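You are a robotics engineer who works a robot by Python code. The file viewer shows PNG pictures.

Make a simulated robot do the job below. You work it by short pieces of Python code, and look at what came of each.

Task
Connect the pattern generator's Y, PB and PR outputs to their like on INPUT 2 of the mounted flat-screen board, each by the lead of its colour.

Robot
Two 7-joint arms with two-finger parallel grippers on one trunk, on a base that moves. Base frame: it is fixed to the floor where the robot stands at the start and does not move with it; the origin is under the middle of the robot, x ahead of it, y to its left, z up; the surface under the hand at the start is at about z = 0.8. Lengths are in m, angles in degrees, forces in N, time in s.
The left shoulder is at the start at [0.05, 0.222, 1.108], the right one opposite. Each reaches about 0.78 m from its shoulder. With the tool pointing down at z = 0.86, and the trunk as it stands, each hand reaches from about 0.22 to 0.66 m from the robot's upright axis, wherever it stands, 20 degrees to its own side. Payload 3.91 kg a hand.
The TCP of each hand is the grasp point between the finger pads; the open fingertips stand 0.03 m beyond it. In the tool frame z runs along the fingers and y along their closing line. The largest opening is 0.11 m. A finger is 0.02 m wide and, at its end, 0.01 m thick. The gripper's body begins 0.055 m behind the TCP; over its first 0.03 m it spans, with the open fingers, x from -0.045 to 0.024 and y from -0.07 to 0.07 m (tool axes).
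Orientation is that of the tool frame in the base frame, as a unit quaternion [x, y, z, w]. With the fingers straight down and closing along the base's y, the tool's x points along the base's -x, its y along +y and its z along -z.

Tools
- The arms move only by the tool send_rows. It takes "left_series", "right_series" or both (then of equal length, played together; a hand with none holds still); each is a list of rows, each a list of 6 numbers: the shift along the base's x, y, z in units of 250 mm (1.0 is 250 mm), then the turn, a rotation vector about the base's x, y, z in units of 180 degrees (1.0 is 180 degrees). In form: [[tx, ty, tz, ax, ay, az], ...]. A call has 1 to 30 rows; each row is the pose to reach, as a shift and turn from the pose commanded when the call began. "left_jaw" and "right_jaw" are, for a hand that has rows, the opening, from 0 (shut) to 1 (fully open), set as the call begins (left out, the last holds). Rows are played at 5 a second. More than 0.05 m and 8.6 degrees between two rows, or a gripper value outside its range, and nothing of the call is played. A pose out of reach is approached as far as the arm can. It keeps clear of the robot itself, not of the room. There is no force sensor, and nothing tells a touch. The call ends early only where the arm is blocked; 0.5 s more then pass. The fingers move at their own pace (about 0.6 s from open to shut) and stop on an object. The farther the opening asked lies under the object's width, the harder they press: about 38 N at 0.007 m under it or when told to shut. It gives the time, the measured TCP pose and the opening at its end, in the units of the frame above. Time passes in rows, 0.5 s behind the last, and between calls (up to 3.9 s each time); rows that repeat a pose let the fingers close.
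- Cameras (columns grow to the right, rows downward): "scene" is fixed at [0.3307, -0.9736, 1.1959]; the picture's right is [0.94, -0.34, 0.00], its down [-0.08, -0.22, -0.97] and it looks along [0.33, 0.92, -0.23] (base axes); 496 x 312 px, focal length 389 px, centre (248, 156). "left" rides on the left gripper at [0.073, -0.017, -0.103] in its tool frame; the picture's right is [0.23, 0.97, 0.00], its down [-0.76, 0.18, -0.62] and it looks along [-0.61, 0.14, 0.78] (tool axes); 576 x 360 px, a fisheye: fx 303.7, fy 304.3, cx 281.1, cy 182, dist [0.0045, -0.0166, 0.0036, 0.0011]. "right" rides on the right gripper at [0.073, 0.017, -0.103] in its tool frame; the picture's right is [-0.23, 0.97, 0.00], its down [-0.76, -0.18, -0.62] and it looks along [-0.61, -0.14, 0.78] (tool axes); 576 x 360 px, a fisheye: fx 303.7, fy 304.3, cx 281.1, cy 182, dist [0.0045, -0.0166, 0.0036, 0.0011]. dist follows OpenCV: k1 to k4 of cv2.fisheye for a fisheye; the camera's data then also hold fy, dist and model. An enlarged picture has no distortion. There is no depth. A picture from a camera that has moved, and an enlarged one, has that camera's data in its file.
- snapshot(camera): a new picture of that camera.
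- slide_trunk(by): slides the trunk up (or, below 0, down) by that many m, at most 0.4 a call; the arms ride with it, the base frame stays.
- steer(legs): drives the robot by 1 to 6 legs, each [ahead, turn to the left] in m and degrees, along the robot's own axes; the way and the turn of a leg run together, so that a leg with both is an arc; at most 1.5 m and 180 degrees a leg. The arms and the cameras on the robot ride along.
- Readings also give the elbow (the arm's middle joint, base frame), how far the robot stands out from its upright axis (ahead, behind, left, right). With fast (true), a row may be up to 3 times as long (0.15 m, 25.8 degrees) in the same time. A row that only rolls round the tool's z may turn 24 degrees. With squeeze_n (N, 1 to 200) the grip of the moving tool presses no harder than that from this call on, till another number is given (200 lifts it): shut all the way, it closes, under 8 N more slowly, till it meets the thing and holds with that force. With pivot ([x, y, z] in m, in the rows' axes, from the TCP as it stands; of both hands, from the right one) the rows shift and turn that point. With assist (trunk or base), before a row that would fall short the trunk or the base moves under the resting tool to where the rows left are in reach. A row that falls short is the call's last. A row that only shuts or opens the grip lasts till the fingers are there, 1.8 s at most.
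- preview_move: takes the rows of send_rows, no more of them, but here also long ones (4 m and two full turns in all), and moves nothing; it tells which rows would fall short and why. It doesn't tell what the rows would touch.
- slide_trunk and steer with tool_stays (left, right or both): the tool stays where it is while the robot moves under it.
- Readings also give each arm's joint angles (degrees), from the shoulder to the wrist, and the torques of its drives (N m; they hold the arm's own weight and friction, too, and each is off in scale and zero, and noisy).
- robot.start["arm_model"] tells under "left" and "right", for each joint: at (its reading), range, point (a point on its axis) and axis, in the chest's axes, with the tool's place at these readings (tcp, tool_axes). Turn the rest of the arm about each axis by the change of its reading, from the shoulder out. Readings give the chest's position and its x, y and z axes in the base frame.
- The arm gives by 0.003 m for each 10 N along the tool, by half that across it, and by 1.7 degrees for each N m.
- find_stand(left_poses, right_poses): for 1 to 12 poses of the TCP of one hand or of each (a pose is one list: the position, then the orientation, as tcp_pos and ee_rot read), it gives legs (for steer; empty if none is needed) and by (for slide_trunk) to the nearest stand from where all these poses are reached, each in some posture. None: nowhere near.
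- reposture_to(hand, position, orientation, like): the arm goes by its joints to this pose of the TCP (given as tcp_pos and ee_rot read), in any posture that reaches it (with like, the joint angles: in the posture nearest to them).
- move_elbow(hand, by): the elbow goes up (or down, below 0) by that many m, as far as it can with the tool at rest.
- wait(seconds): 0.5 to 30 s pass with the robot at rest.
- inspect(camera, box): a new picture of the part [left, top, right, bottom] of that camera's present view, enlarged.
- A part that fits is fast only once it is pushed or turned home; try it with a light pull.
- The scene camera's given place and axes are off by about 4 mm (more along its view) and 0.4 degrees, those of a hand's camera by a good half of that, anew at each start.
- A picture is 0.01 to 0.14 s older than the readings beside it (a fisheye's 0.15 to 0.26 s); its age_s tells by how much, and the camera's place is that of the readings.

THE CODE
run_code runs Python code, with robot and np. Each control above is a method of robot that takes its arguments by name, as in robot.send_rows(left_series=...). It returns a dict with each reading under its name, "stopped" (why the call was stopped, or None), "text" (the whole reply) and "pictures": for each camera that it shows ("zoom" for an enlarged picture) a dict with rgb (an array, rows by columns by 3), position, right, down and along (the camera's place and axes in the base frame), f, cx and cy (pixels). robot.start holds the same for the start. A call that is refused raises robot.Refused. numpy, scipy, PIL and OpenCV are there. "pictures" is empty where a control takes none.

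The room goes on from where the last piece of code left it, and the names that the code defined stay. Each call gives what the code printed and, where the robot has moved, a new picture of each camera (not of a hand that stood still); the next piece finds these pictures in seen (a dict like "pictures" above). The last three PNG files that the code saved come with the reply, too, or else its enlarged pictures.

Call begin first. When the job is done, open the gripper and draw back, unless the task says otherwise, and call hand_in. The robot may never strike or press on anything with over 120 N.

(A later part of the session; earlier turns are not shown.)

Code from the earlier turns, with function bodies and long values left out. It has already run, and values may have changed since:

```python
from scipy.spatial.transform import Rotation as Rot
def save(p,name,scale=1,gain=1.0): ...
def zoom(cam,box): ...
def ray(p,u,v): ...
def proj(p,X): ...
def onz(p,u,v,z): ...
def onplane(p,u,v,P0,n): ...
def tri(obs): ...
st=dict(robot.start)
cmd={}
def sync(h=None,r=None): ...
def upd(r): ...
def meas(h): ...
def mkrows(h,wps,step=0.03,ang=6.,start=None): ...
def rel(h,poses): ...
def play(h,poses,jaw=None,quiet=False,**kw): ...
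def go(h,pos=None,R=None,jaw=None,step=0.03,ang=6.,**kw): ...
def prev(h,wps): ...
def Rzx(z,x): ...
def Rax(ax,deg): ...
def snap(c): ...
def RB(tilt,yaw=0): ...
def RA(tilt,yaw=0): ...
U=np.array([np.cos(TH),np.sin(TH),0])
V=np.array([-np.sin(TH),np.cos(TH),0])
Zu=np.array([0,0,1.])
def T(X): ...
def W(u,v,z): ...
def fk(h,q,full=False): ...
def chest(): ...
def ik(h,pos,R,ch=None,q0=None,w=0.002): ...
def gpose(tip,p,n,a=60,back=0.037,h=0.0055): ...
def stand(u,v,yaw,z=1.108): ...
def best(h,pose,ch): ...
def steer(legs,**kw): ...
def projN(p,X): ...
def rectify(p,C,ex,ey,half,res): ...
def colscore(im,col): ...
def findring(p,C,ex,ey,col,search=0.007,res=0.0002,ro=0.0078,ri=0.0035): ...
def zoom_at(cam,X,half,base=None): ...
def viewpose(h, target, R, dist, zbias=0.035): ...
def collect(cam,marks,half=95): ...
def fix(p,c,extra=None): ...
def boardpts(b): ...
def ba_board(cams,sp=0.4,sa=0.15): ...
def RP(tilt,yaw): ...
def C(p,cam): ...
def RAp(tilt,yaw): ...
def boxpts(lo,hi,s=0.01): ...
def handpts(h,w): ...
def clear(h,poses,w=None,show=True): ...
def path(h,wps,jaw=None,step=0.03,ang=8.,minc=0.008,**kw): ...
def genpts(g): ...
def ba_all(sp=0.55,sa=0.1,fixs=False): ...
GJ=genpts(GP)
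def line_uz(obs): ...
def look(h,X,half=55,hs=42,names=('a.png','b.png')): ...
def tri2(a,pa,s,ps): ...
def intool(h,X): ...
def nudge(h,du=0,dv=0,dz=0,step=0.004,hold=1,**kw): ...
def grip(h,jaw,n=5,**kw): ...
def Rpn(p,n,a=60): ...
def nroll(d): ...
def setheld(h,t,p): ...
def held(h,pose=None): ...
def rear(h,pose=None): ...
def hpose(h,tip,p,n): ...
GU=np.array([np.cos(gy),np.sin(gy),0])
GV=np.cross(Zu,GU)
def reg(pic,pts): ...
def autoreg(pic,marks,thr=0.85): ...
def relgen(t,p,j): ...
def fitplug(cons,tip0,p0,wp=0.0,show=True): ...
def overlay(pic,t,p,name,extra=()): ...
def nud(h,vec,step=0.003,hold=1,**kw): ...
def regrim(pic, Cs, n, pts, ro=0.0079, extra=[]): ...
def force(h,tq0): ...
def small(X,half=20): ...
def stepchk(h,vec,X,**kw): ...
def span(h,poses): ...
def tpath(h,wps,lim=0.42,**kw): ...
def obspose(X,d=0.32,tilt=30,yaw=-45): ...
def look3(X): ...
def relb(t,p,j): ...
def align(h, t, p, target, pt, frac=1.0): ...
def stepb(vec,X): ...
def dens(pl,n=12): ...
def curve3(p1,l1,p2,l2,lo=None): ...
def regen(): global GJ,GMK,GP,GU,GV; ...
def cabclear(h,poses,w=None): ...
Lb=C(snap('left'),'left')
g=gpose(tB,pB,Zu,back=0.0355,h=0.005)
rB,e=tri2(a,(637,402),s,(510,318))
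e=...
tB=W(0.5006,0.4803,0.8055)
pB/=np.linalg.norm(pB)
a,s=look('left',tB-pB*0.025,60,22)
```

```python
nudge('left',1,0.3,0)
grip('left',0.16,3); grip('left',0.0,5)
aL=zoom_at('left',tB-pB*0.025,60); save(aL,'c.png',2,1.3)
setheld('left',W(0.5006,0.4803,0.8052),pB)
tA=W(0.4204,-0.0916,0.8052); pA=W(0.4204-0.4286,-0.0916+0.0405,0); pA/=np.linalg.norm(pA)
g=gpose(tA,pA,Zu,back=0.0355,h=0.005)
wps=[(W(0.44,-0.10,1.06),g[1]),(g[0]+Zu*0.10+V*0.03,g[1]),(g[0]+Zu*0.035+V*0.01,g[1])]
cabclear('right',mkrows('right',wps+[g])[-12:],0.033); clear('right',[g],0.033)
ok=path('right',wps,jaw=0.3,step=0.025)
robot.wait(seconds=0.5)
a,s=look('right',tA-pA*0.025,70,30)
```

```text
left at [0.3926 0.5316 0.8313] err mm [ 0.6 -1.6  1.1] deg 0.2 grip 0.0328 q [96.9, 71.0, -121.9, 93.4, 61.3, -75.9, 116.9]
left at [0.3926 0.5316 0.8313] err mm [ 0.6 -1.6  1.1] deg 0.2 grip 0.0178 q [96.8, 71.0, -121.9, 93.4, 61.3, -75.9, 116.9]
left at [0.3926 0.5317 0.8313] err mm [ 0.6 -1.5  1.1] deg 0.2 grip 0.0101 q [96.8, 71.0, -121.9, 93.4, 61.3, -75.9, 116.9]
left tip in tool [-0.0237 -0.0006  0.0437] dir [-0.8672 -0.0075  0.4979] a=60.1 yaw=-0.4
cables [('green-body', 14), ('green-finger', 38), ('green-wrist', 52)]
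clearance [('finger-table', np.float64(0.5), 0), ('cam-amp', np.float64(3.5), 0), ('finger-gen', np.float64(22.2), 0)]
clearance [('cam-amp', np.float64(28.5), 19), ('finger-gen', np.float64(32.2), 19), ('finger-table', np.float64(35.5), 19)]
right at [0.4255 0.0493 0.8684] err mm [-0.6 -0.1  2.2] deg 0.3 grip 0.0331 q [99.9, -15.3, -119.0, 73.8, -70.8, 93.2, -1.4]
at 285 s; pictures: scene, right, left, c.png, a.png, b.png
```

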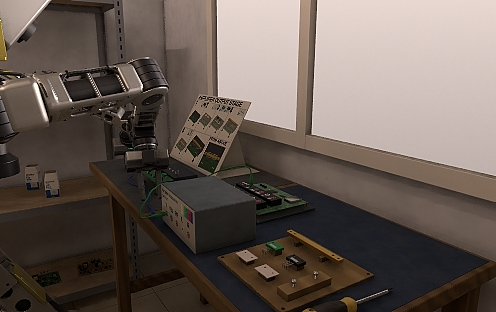

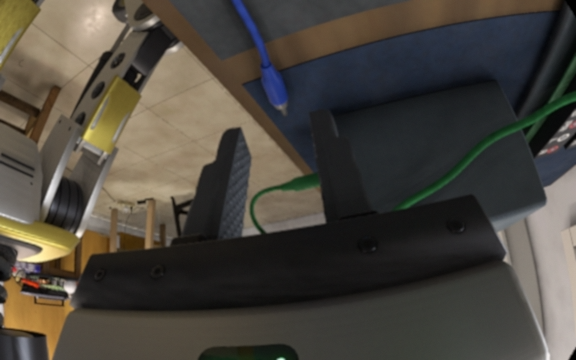

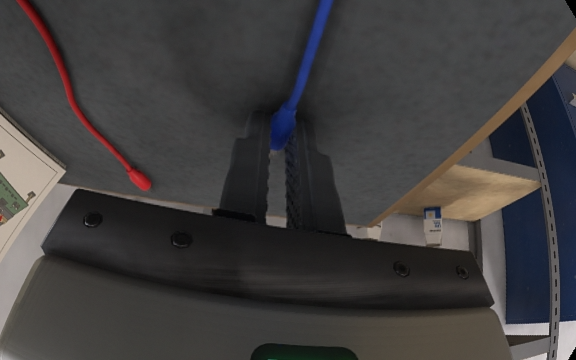

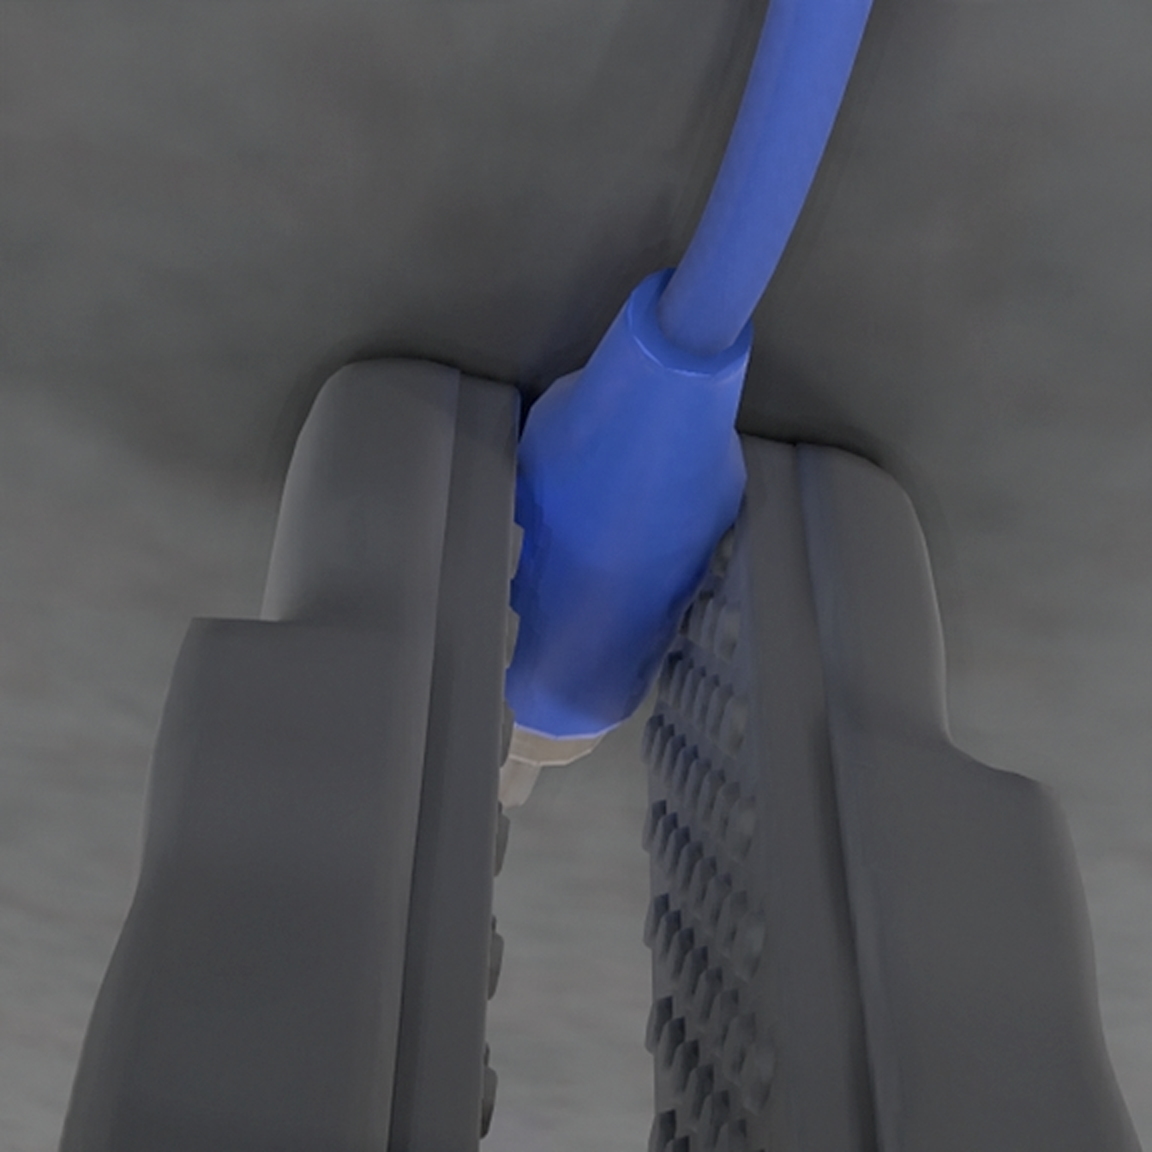

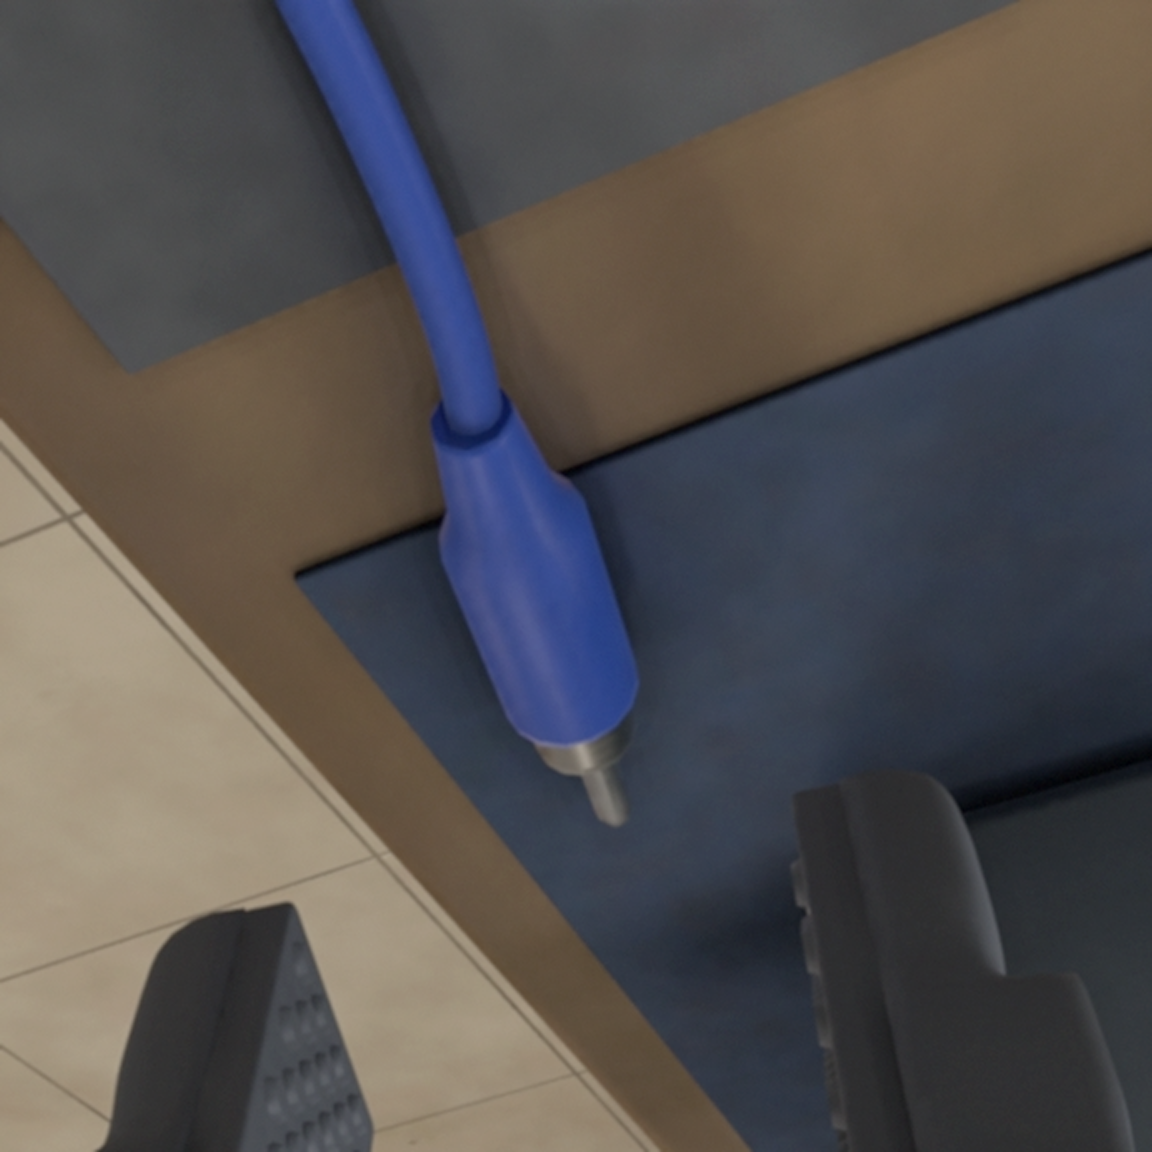

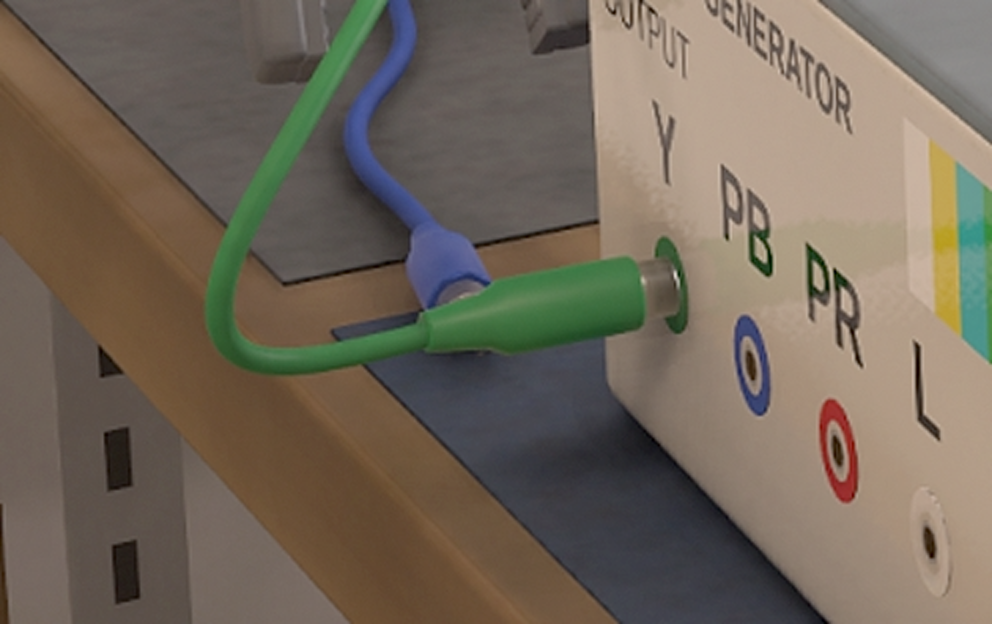

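```python
def flatplug(pic,ptip,prear,L=0.0513):
    zs=np.linspace(0.798,0.812,141); Ls=[np.linalg.norm(onz(pic,ptip[0]/2,ptip[1]/2,z)-onz(pic,prear[0]/2,prear[1]/2,z)) for z in zs]
    zl=zs[np.argmin(np.abs(np.array(Ls)-L))]; return zl
print('z from length',flatplug(a,(612,816),(472,418)))
def pickshift(h,pic,ptip,prear,z):
    t_=onz(pic,ptip[0]/2,ptip[1]/2,z); r_=onz(pic,prear[0]/2,prear[1]/2,z); p_=(t_-r_)/np.linalg.norm(t_-r_)
    g=gpose(t_,p_,Zu,back=0.0355,h=0.0053); P,R=meas(h)
    print('tip',T(t_),'dir',T(p_),'len',np.linalg.norm(t_-r_),'shift',T(g[0]-P)*1000,'turn',np.degrees((g[1]*R.inv()).as_rotvec()),'cmd shift',T(g[0]-cmd[h][0])*1000); return t_,p_,g
tA,pA,g=pickshift('right',a,(612,816),(472,418),0.8055)
play('right',mkrows('right',[(g[0]+Zu*0.015,g[1]),(g[0]+Zu*0.003,g[1])],0.006)+[(g[0]+Zu*0.003,g[1])]*2)
a,s=look('right',tA-pA*0.025,60,30)
```

```text
z from length 0.8049000000000001
tip [ 0.4196 -0.0906  0.8055] dir [-0.1484 -0.9889  0.    ] len 0.051025489871178505 shift [ -0.6506  -8.9344 -37.2192] turn [-0.1506 -0.2481  0.6758] cmd shift [ -1.2279  -8.8894 -35.    ]
right at [0.4248 0.0399 0.8361] err mm [-1.9 -0.5  1.9] deg 0.1 grip 0.0331 q [95.5, -13.8, -119.5, 74.7, -75.4, 92.1, -0.4]
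at 287 s; pictures: scene, right, a.png, b.png
```

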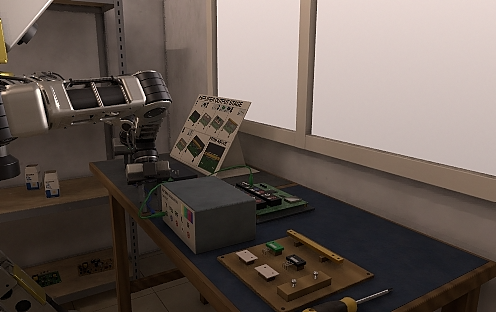

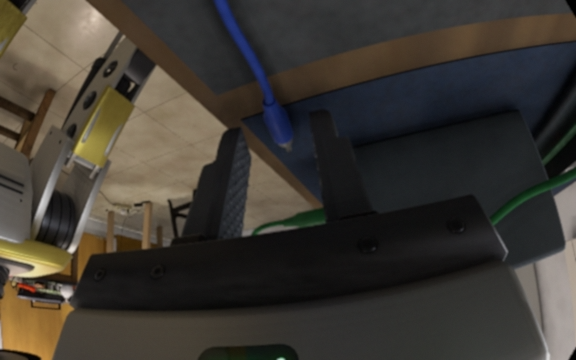

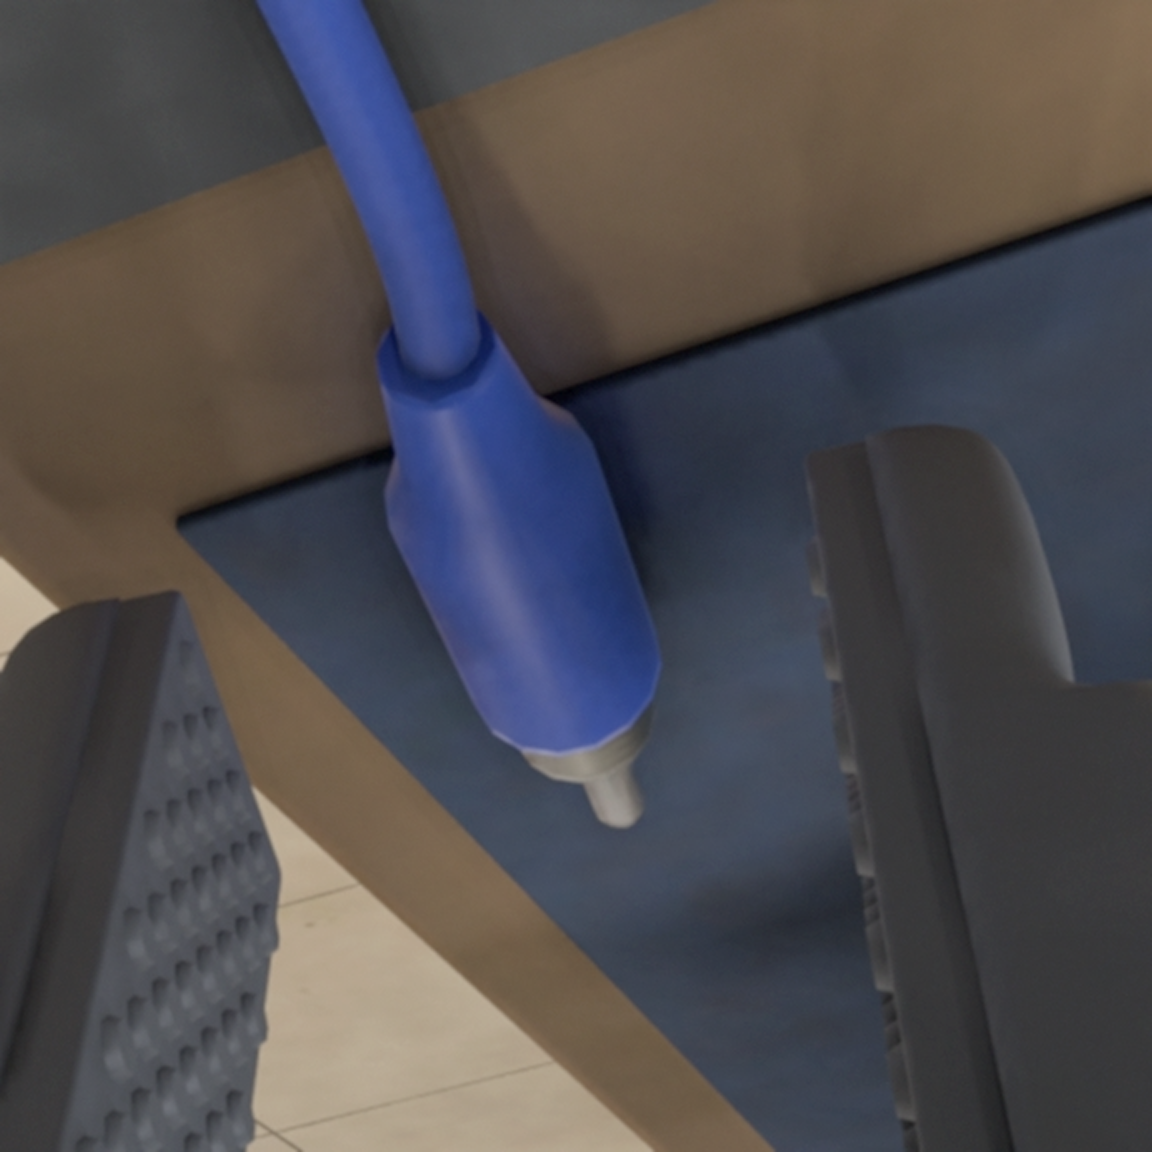

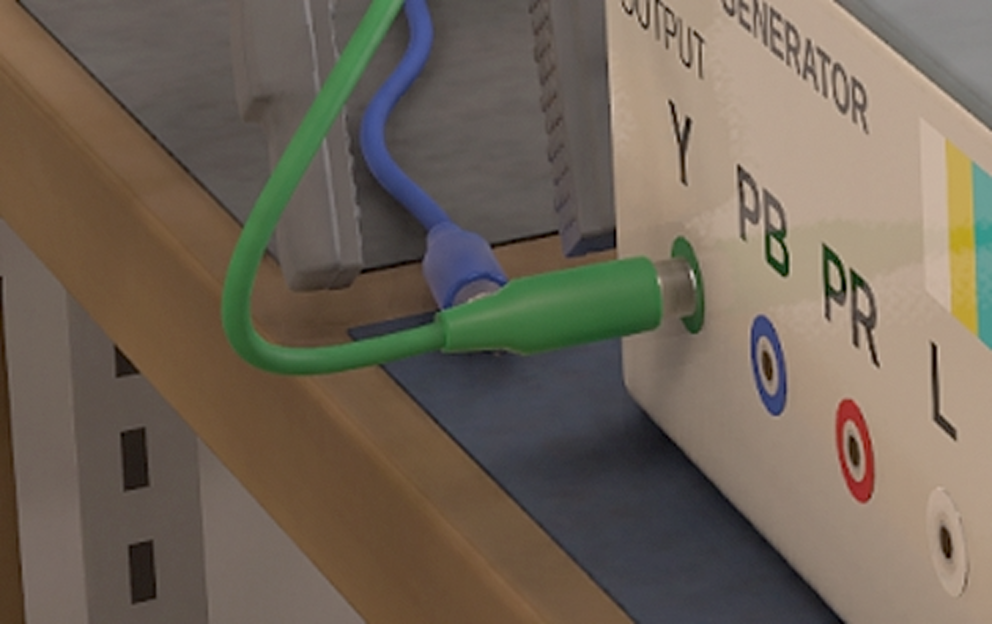

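```python
zl=flatplug(a,(617,812),(437,358)); print(zl)
tA,pA,g=pickshift('right',a,(617,812),(437,358),0.8055)
X,e=tri2(a,(807,456),s,(566,256)); print('corner',T(X),e)
d=g[0]-meas('right')[0]
nud('right',np.r_[d[:2]*1000,-4.4],hold=2)
a,s=look('right',tA-pA*0.025,60,30)
```

```text
0.8035000000000001
tip [ 0.4188 -0.0893  0.8055] dir [-0.1477 -0.989   0.    ] len 0.05008434452757567 shift [ 1.1332  1.4228 -4.9192] turn [ 0.0219 -0.0766  0.0865] cmd shift [-0.8553  1.3082 -3.    ]
corner [ 0.4412 -0.0566  0.8059] 1.6
right at [0.4272 0.0423 0.8331] err mm [-0.3  0.2  3.3] deg 0.2 grip 0.0331 q [94.8, -14.3, -119.9, 73.6, -75.6, 91.9, -0.8]
at 288 s; pictures: scene, right, a.png, b.png
```

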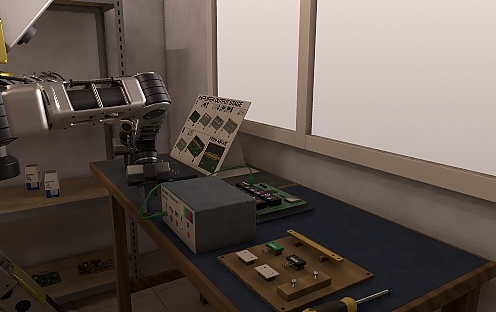

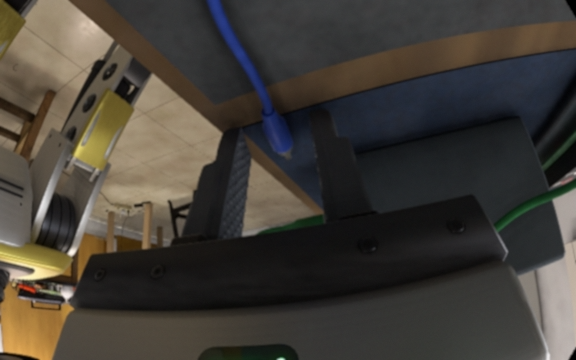

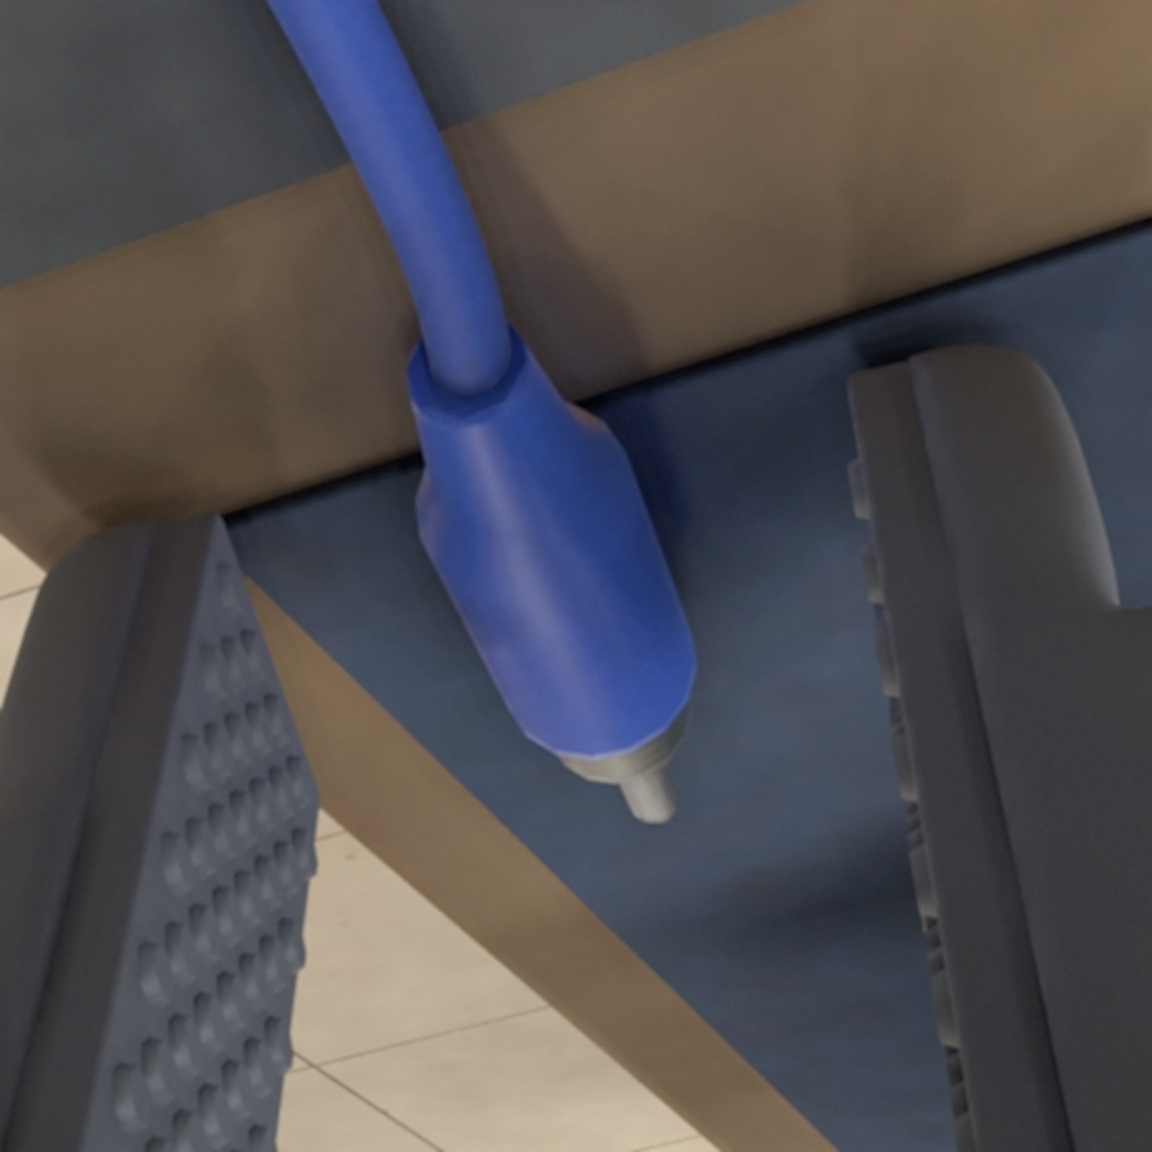

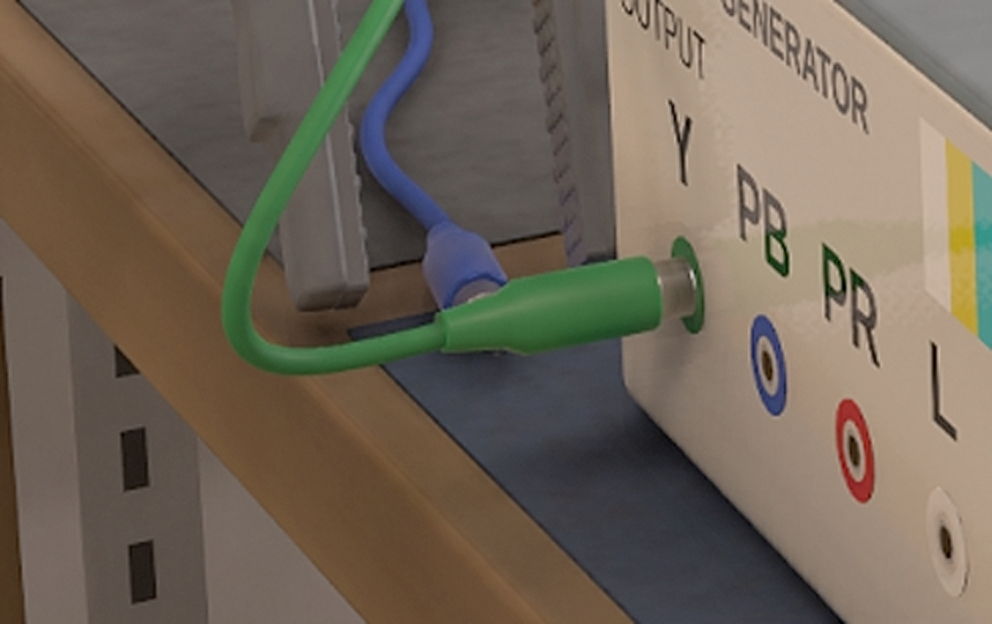

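```python
nudge('right',0.3,-0.5,-1.8,hold=2)
grip('right',0.16,3); grip('right',0.0,5)
setheld('right',W(0.4190,-0.0900,0.8052),pA)
a=zoom_at('right',tA-pA*0.025,60); save(a,'a.png',2,1.3)
```

```text
right at [0.4259 0.0426 0.8309] err mm [-2.   1.   2.9] deg 0.1 grip 0.0329 q [94.7, -14.4, -120.0, 73.6, -75.7, 91.9, -0.7]
right at [0.4259 0.0427 0.8309] err mm [-2.   1.1  2.9] deg 0.2 grip 0.0176 q [94.7, -14.5, -120.0, 73.5, -75.8, 91.9, -0.7]
right at [0.4256 0.0429 0.8309] err mm [-2.3  1.3  2.9] deg 0.1 grip 0.01 q [94.7, -14.5, -120.0, 73.5, -75.7, 91.9, -0.7]
right tip in tool [-0.0251  0.0003  0.0443] dir [-0.8652  0.0012  0.5015] a=59.9 yaw=0.1
at 291 s; pictures: scene, right, a.png
```

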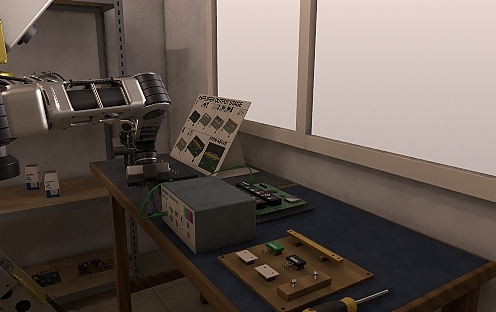

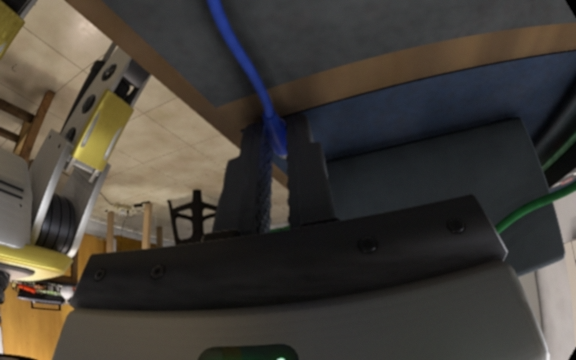

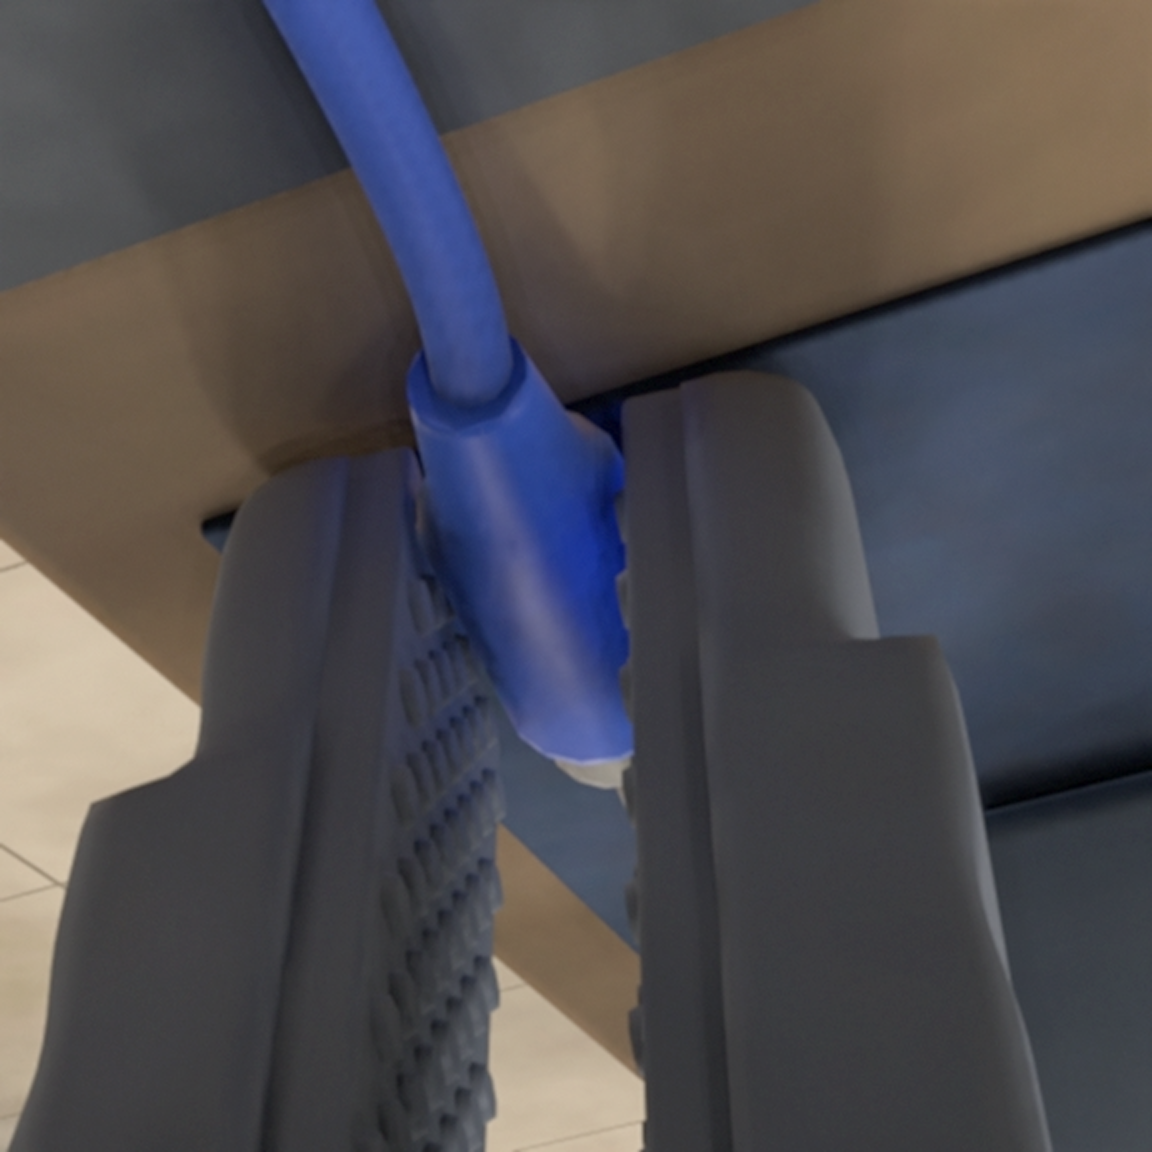

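```python
def resamp(h,wps,ns):
    p0,R0_=cmd[h]; out=[]
    for (p1,R1),n in zip(wps,ns):
        rv=(R1*R0_.inv()).as_rotvec()
        out+=[(p0+(np.array(p1)-p0)*i/n,Rot.from_rotvec(rv*i/n)*R0_) for i in range(1,n+1)]; p0,R0_=np.array(p1),R1
    return out
def path2(wl,wr,step=0.015,ang=5,lim=0.45,minc=0.008,skip=0):
    ns=[]; sl,sr_=cmd['left'],cmd['right']
    for l,r in zip(wl,wr):
        ns.append(max(len(mkrows('left',[l],step,ang,sl)),len(mkrows('right',[r],step,ang,sr_)))); sl,sr_=l,r
    PLs,PRs=resamp('left',wl,ns),resamp('right',wr,ns)
    sp=[np.linalg.norm(rear('left',l)-rear('right',r)) for l,r in zip(PLs,PRs)]; print('span start %.3f max %.3f end %.3f'%(sp[0],max(sp),sp[-1]))
    c=min(clear('left',PLs[skip:]),clear('right',PRs[skip:])); cabclear('left',PLs[::2]); cabclear('right',PRs[::2])
    if max(sp)>max(lim,sp[0]+0.002) or c<minc: print('NOT MOVED'); return False
    for h,w in(('left',wl),('right',wr)):
        t=robot.preview_move(**{h+'_series':rel(h,[(np.array(p,float),R) for p,R in w])})['text']
        if 'every row' not in t: print('NOT MOVED:',t); return False
    for i in range(0,len(PLs),25):
        r=upd(robot.send_rows(left_series=rel('left',PLs[i:i+25]),right_series=rel('right',PRs[i:i+25])))
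        cmd['left']=PLs[i:i+25][-1]; cmd['right']=PRs[i:i+25][-1]
        er=[np.linalg.norm(meas(h)[0]-cmd[h][0]) for h in('left','right')]
        if r['stopped'] or max(er)>0.012: print('!!',r['text']); sync(); return False
    print('ok',np.round(np.array(er)*1000,1),st['left_grip_width'],st['right_grip_width'],st['left_joint angles'],st['right_joint angles']); return True
(Pl,Rl),(Pr,Rr)=cmd['left'],cmd['right']
ok=path2([(Pl+W(-0.015,-0.005,0.02),Rl),(Pl+W(-0.07,-0.02,0.05),Rl),(Pl+W(-0.09,-0.05,0.24),Rl)],
         [(Pr+W(-0.005,0.006,0.02),Rr),(Pr+W(-0.015,0.015,0.05),Rr),(Pr+W(-0.015,0.01,0.24),Rr)],step=0.012,skip=2)
save(snap('scene'),'a.png',2,1.3)
```

```text
span start 0.443 max 0.443 end 0.383
clearance [('finger-table', np.float64(19.5), 0), ('cam-amp', np.float64(33.9), 1), ('cam-table', np.float64(77.8), 0)]
clearance [('cam-amp', np.float64(10.3), 0), ('finger-table', np.float64(17.3), 0), ('finger-gen', np.float64(32.1), 0)]
cables [('green-cam', 324), ('green-wrist', 351), ('green-body', 399)]
cables [('green-body', 19), ('green-finger', 47), ('green-wrist', 58)]
ok [1.5 1.5] 0.01 0.01 [163.4, 80.1, -144.0, 118.6, 79.4, -114.9, 110.9] [125.4, -11.3, -107.5, 75.3, -53.0, 108.4, -7.3]
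at 297 s; pictures: scene, right, left, a.png
```

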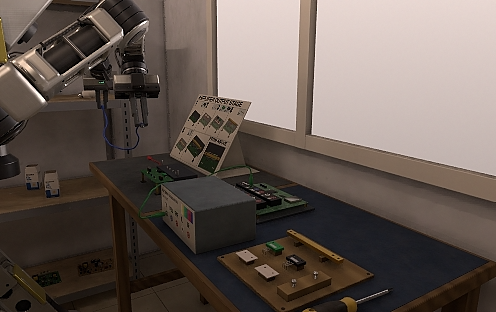

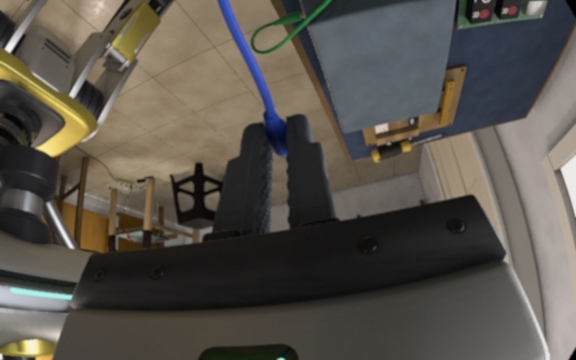

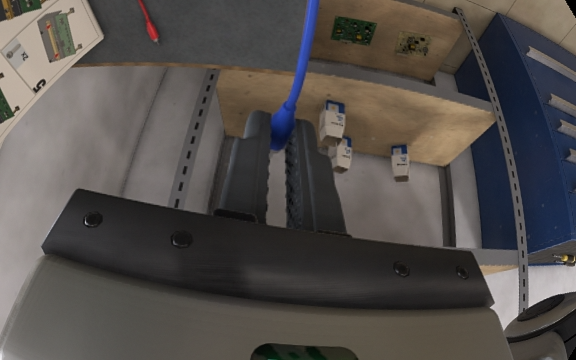

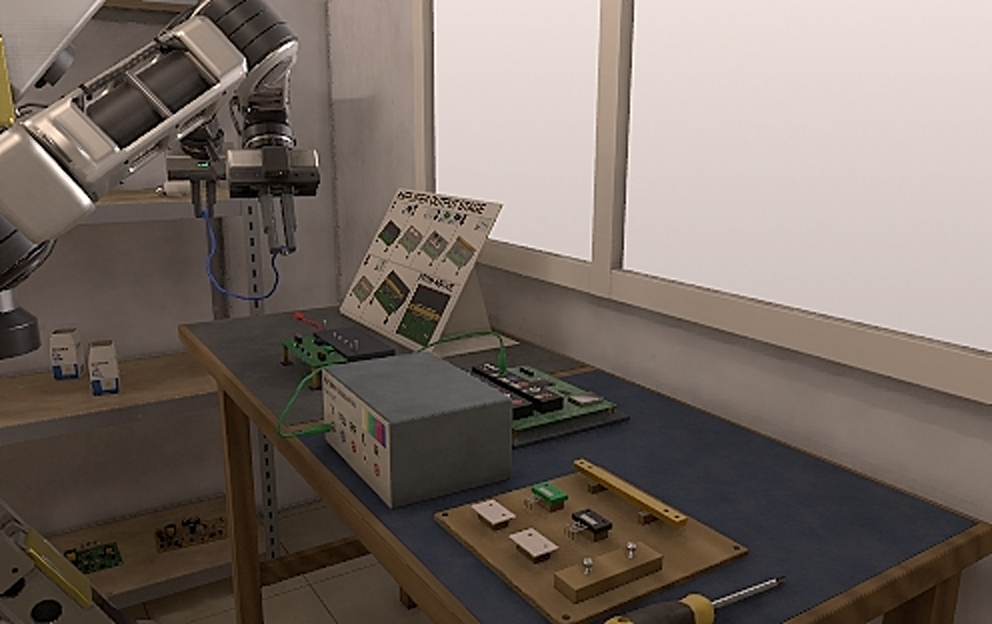

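```python
r=steer([[-0.06,0],[0,-20]])
print(T(cmd['left'][0]),T(cmd['right'][0]))
g1=GJ['g1']
ok=path2([hpose('left',W(0.46,0.06,1.05),U+0.7*V,Zu),hpose('left',W(0.41,-0.16,1.02),GU,Zu)],
         [(W(0.36,-0.32,1.13),Rpn(-V,nroll(10))),(W(0.38,-0.47,1.17),Rpn(-V,nroll(25)))],step=0.015,lim=0.43)
save(snap('scene'),'a.png',2,1.3)
```

```text
stopped None robot uv [-0.0049 -0.0541] yaw rel -22.7 chest [-0.0091 -0.0547  1.1144]
[0.4738 0.2478 1.0705] [ 0.3352 -0.1577  1.0689]
span start 0.378 max 0.378 end 0.319
clearance [('finger-gen', np.float64(124.6), 28), ('finger-amp', np.float64(174.9), 0), ('body-gen', np.float64(202.8), 21)]
clearance [('finger-gen', np.float64(160.7), 0), ('cam-gen', np.float64(201.8), 0), ('body-gen', np.float64(207.5), 0)]
cables [('green-finger', 126), ('green-body', 207), ('green-cam', 225)]
cables [('green-finger', 168), ('green-cam', 207), ('green-body', 215)]
NOT MOVED: left hand would fall short: row 1, 2 (row 1: the arm would meet the other arm; short by 0.014 m and 2.0 degrees; the last pose is in reach with the trunk moved by -0.25 m; with assist the robot looks for a place from which the rows are in reach)
at 300 s; pictures: scene, right, left, a.png
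```

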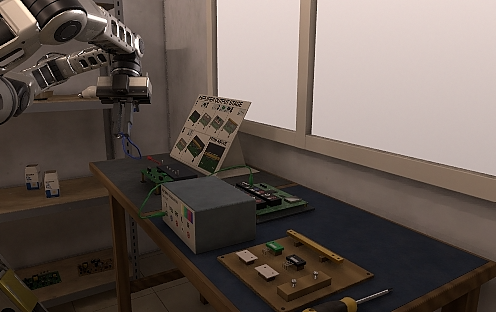

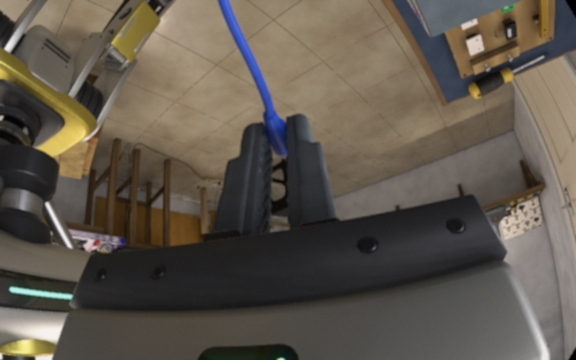

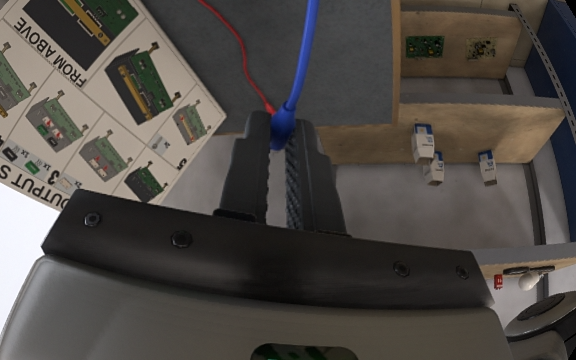

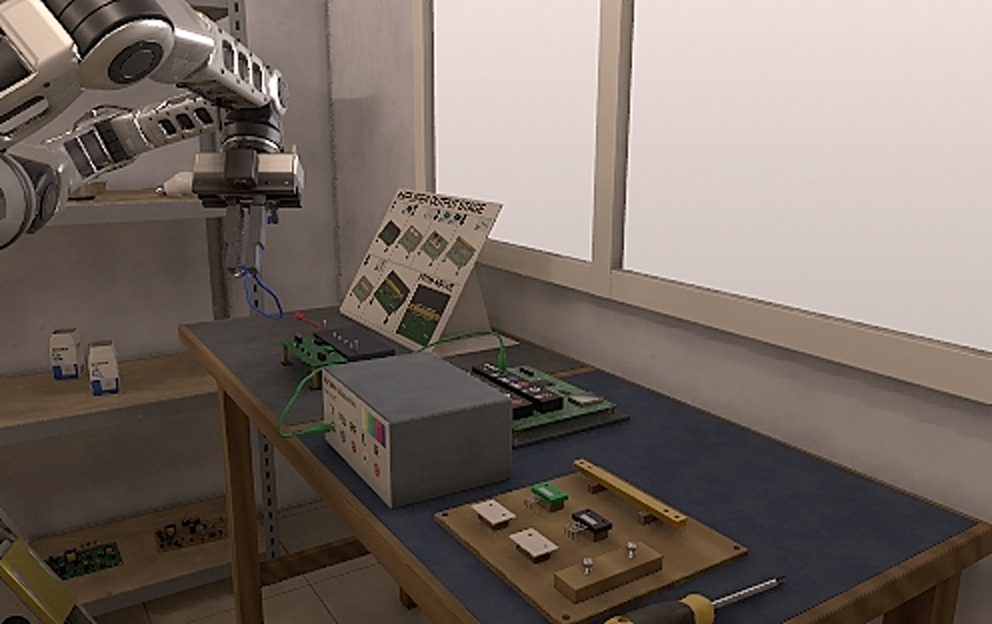

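```python
def path2(wl,wr,step=0.015,ang=5,lim=0.45,minc=0.008,skip=0):
    ns=[]; sl,sr_=cmd['left'],cmd['right']
    for l,r in zip(wl,wr):
        ns.append(max(len(mkrows('left',[l],step,ang,sl)),len(mkrows('right',[r],step,ang,sr_)))); sl,sr_=l,r
    PLs,PRs=resamp('left',wl,ns),resamp('right',wr,ns)
    sp=[np.linalg.norm(rear('left',l)-rear('right',r)) for l,r in zip(PLs,PRs)]; print('span start %.3f max %.3f end %.3f'%(sp[0],max(sp),sp[-1]))
    c=min(clear('left',PLs[skip:]),clear('right',PRs[skip:])); cabclear('left',PLs[::2]); cabclear('right',PRs[::2])
    if max(sp)>max(lim,sp[0]+0.002) or c<minc: print('NOT MOVED'); return False
    t=robot.preview_move(left_series=rel('left',[(np.array(p,float),R) for p,R in wl]),right_series=rel('right',[(np.array(p,float),R) for p,R in wr]))['text']
    if 'short' in t: print('NOT MOVED:',t); return False
    for i in range(0,len(PLs),25):
        r=upd(robot.send_rows(left_series=rel('left',PLs[i:i+25]),right_series=rel('right',PRs[i:i+25])))
        cmd['left']=PLs[i:i+25][-1]; cmd['right']=PRs[i:i+25][-1]
        er=[np.linalg.norm(meas(h)[0]-cmd[h][0]) for h in('left','right')]
        if r['stopped'] or max(er)>0.012: print('!!',r['text']); sync(); return False
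    print('ok',np.round(np.array(er)*1000,1),st['left_grip_width'],st['right_grip_width'],st['left_joint angles'],st['right_joint angles']); return True
ok=path2([hpose('left',W(0.47,0.07,1.05),U+0.7*V,Zu),hpose('left',W(0.41,-0.16,1.02),GU,Zu)],
         [(W(0.35,-0.35,1.13),Rpn(-V,nroll(10))),(W(0.37,-0.49,1.17),Rpn(-V,nroll(25)))],step=0.015,lim=0.43)
save(snap('scene'),'a.png',2,1.3)
```

```text
span start 0.381 max 0.381 end 0.336
clearance [('finger-gen', np.float64(124.6), 28), ('finger-amp', np.float64(174.9), 0), ('body-gen', np.float64(201.5), 20)]
clearance [('finger-gen', np.float64(161.3), 0), ('cam-gen', np.float64(201.7), 0), ('body-gen', np.float64(207.9), 0)]
cables [('green-finger', 126), ('green-body', 205), ('green-cam', 223)]
cables [('green-finger', 169), ('green-cam', 207), ('green-body', 216)]
ok [1.7 2.2] 0.01 0.01 [127.4, 17.2, -105.0, 117.3, 93.8, -85.1, 117.3] [140.7, 39.9, -119.8, 96.4, -90.2, 85.4, -57.6]
at 307 s; pictures: scene, right, left, a.png
```

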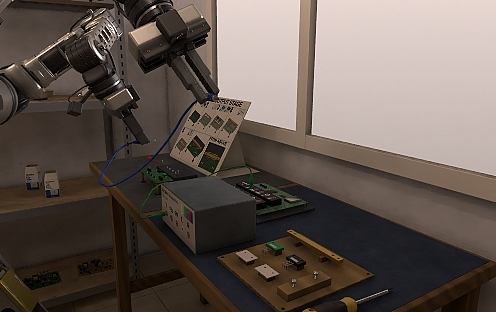

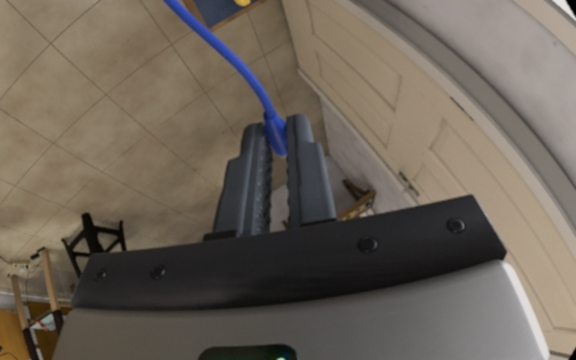

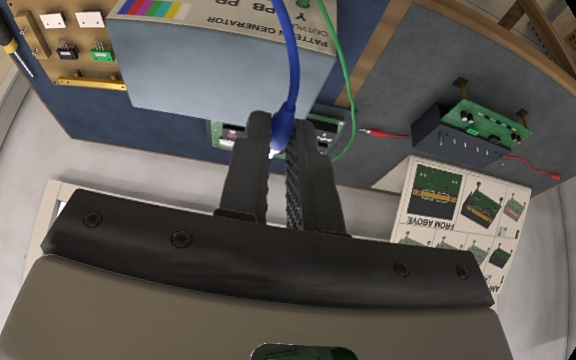

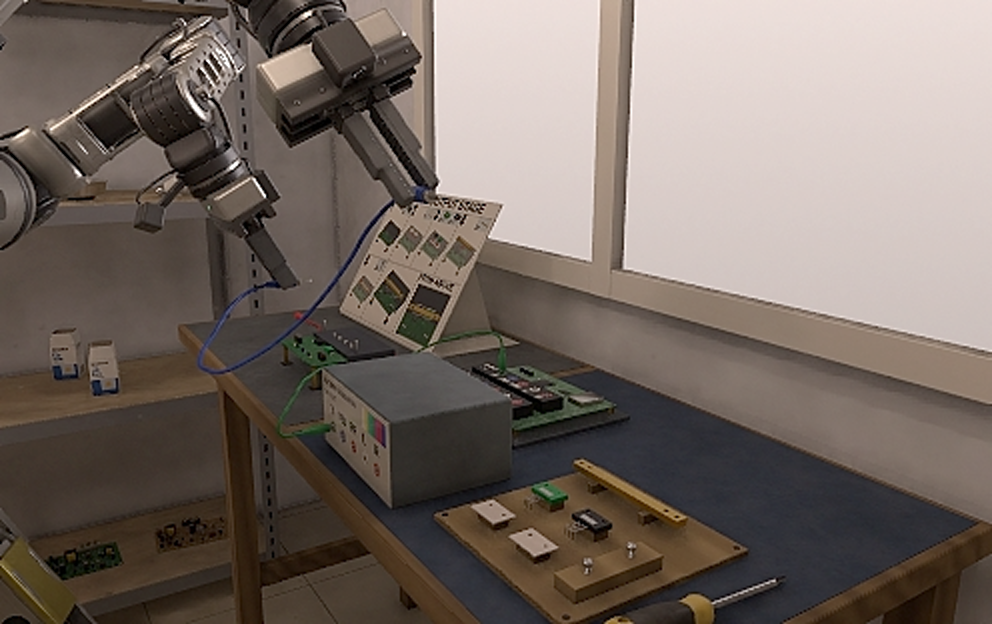

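```python
ok=path2([hpose('left',g1-GU*0.02+Zu*0.08-GV*0.01,GU,Zu),hpose('left',g1-GU*0.012,GU,Zu)],
         [(W(0.37,-0.48,1.13),Rpn(-V,nroll(22))),(W(0.37,-0.47,1.10),Rpn(-V,nroll(20)))],step=0.012,lim=0.43)
robot.wait(seconds=0.6)
if ok: a,s=look('left',g1-GU*0.02,85,42)
```

```text
span start 0.335 max 0.359 end 0.359
clearance [('finger-gen', np.float64(27.2), 16), ('finger-table', np.float64(30.3), 16), ('body-gen', np.float64(48.0), 16)]
clearance [('finger-jig', np.float64(229.7), 16), ('finger-gen', np.float64(230.9), 16), ('cam-gen', np.float64(233.1), 16)]
cables [('green-finger', 8), ('green-body', 42), ('green-wrist', 76)]
cables [('green-cam', 309), ('green-wrist', 358), ('green-body', 368)]
ok [2.3 2. ] 0.01 0.01 [106.6, 4.9, -123.1, 112.0, 68.8, -73.3, 133.9] [135.5, 37.6, -122.9, 102.2, -92.0, 83.3, -50.3]
at 312 s; pictures: scene, right, left, a.png, b.png
```

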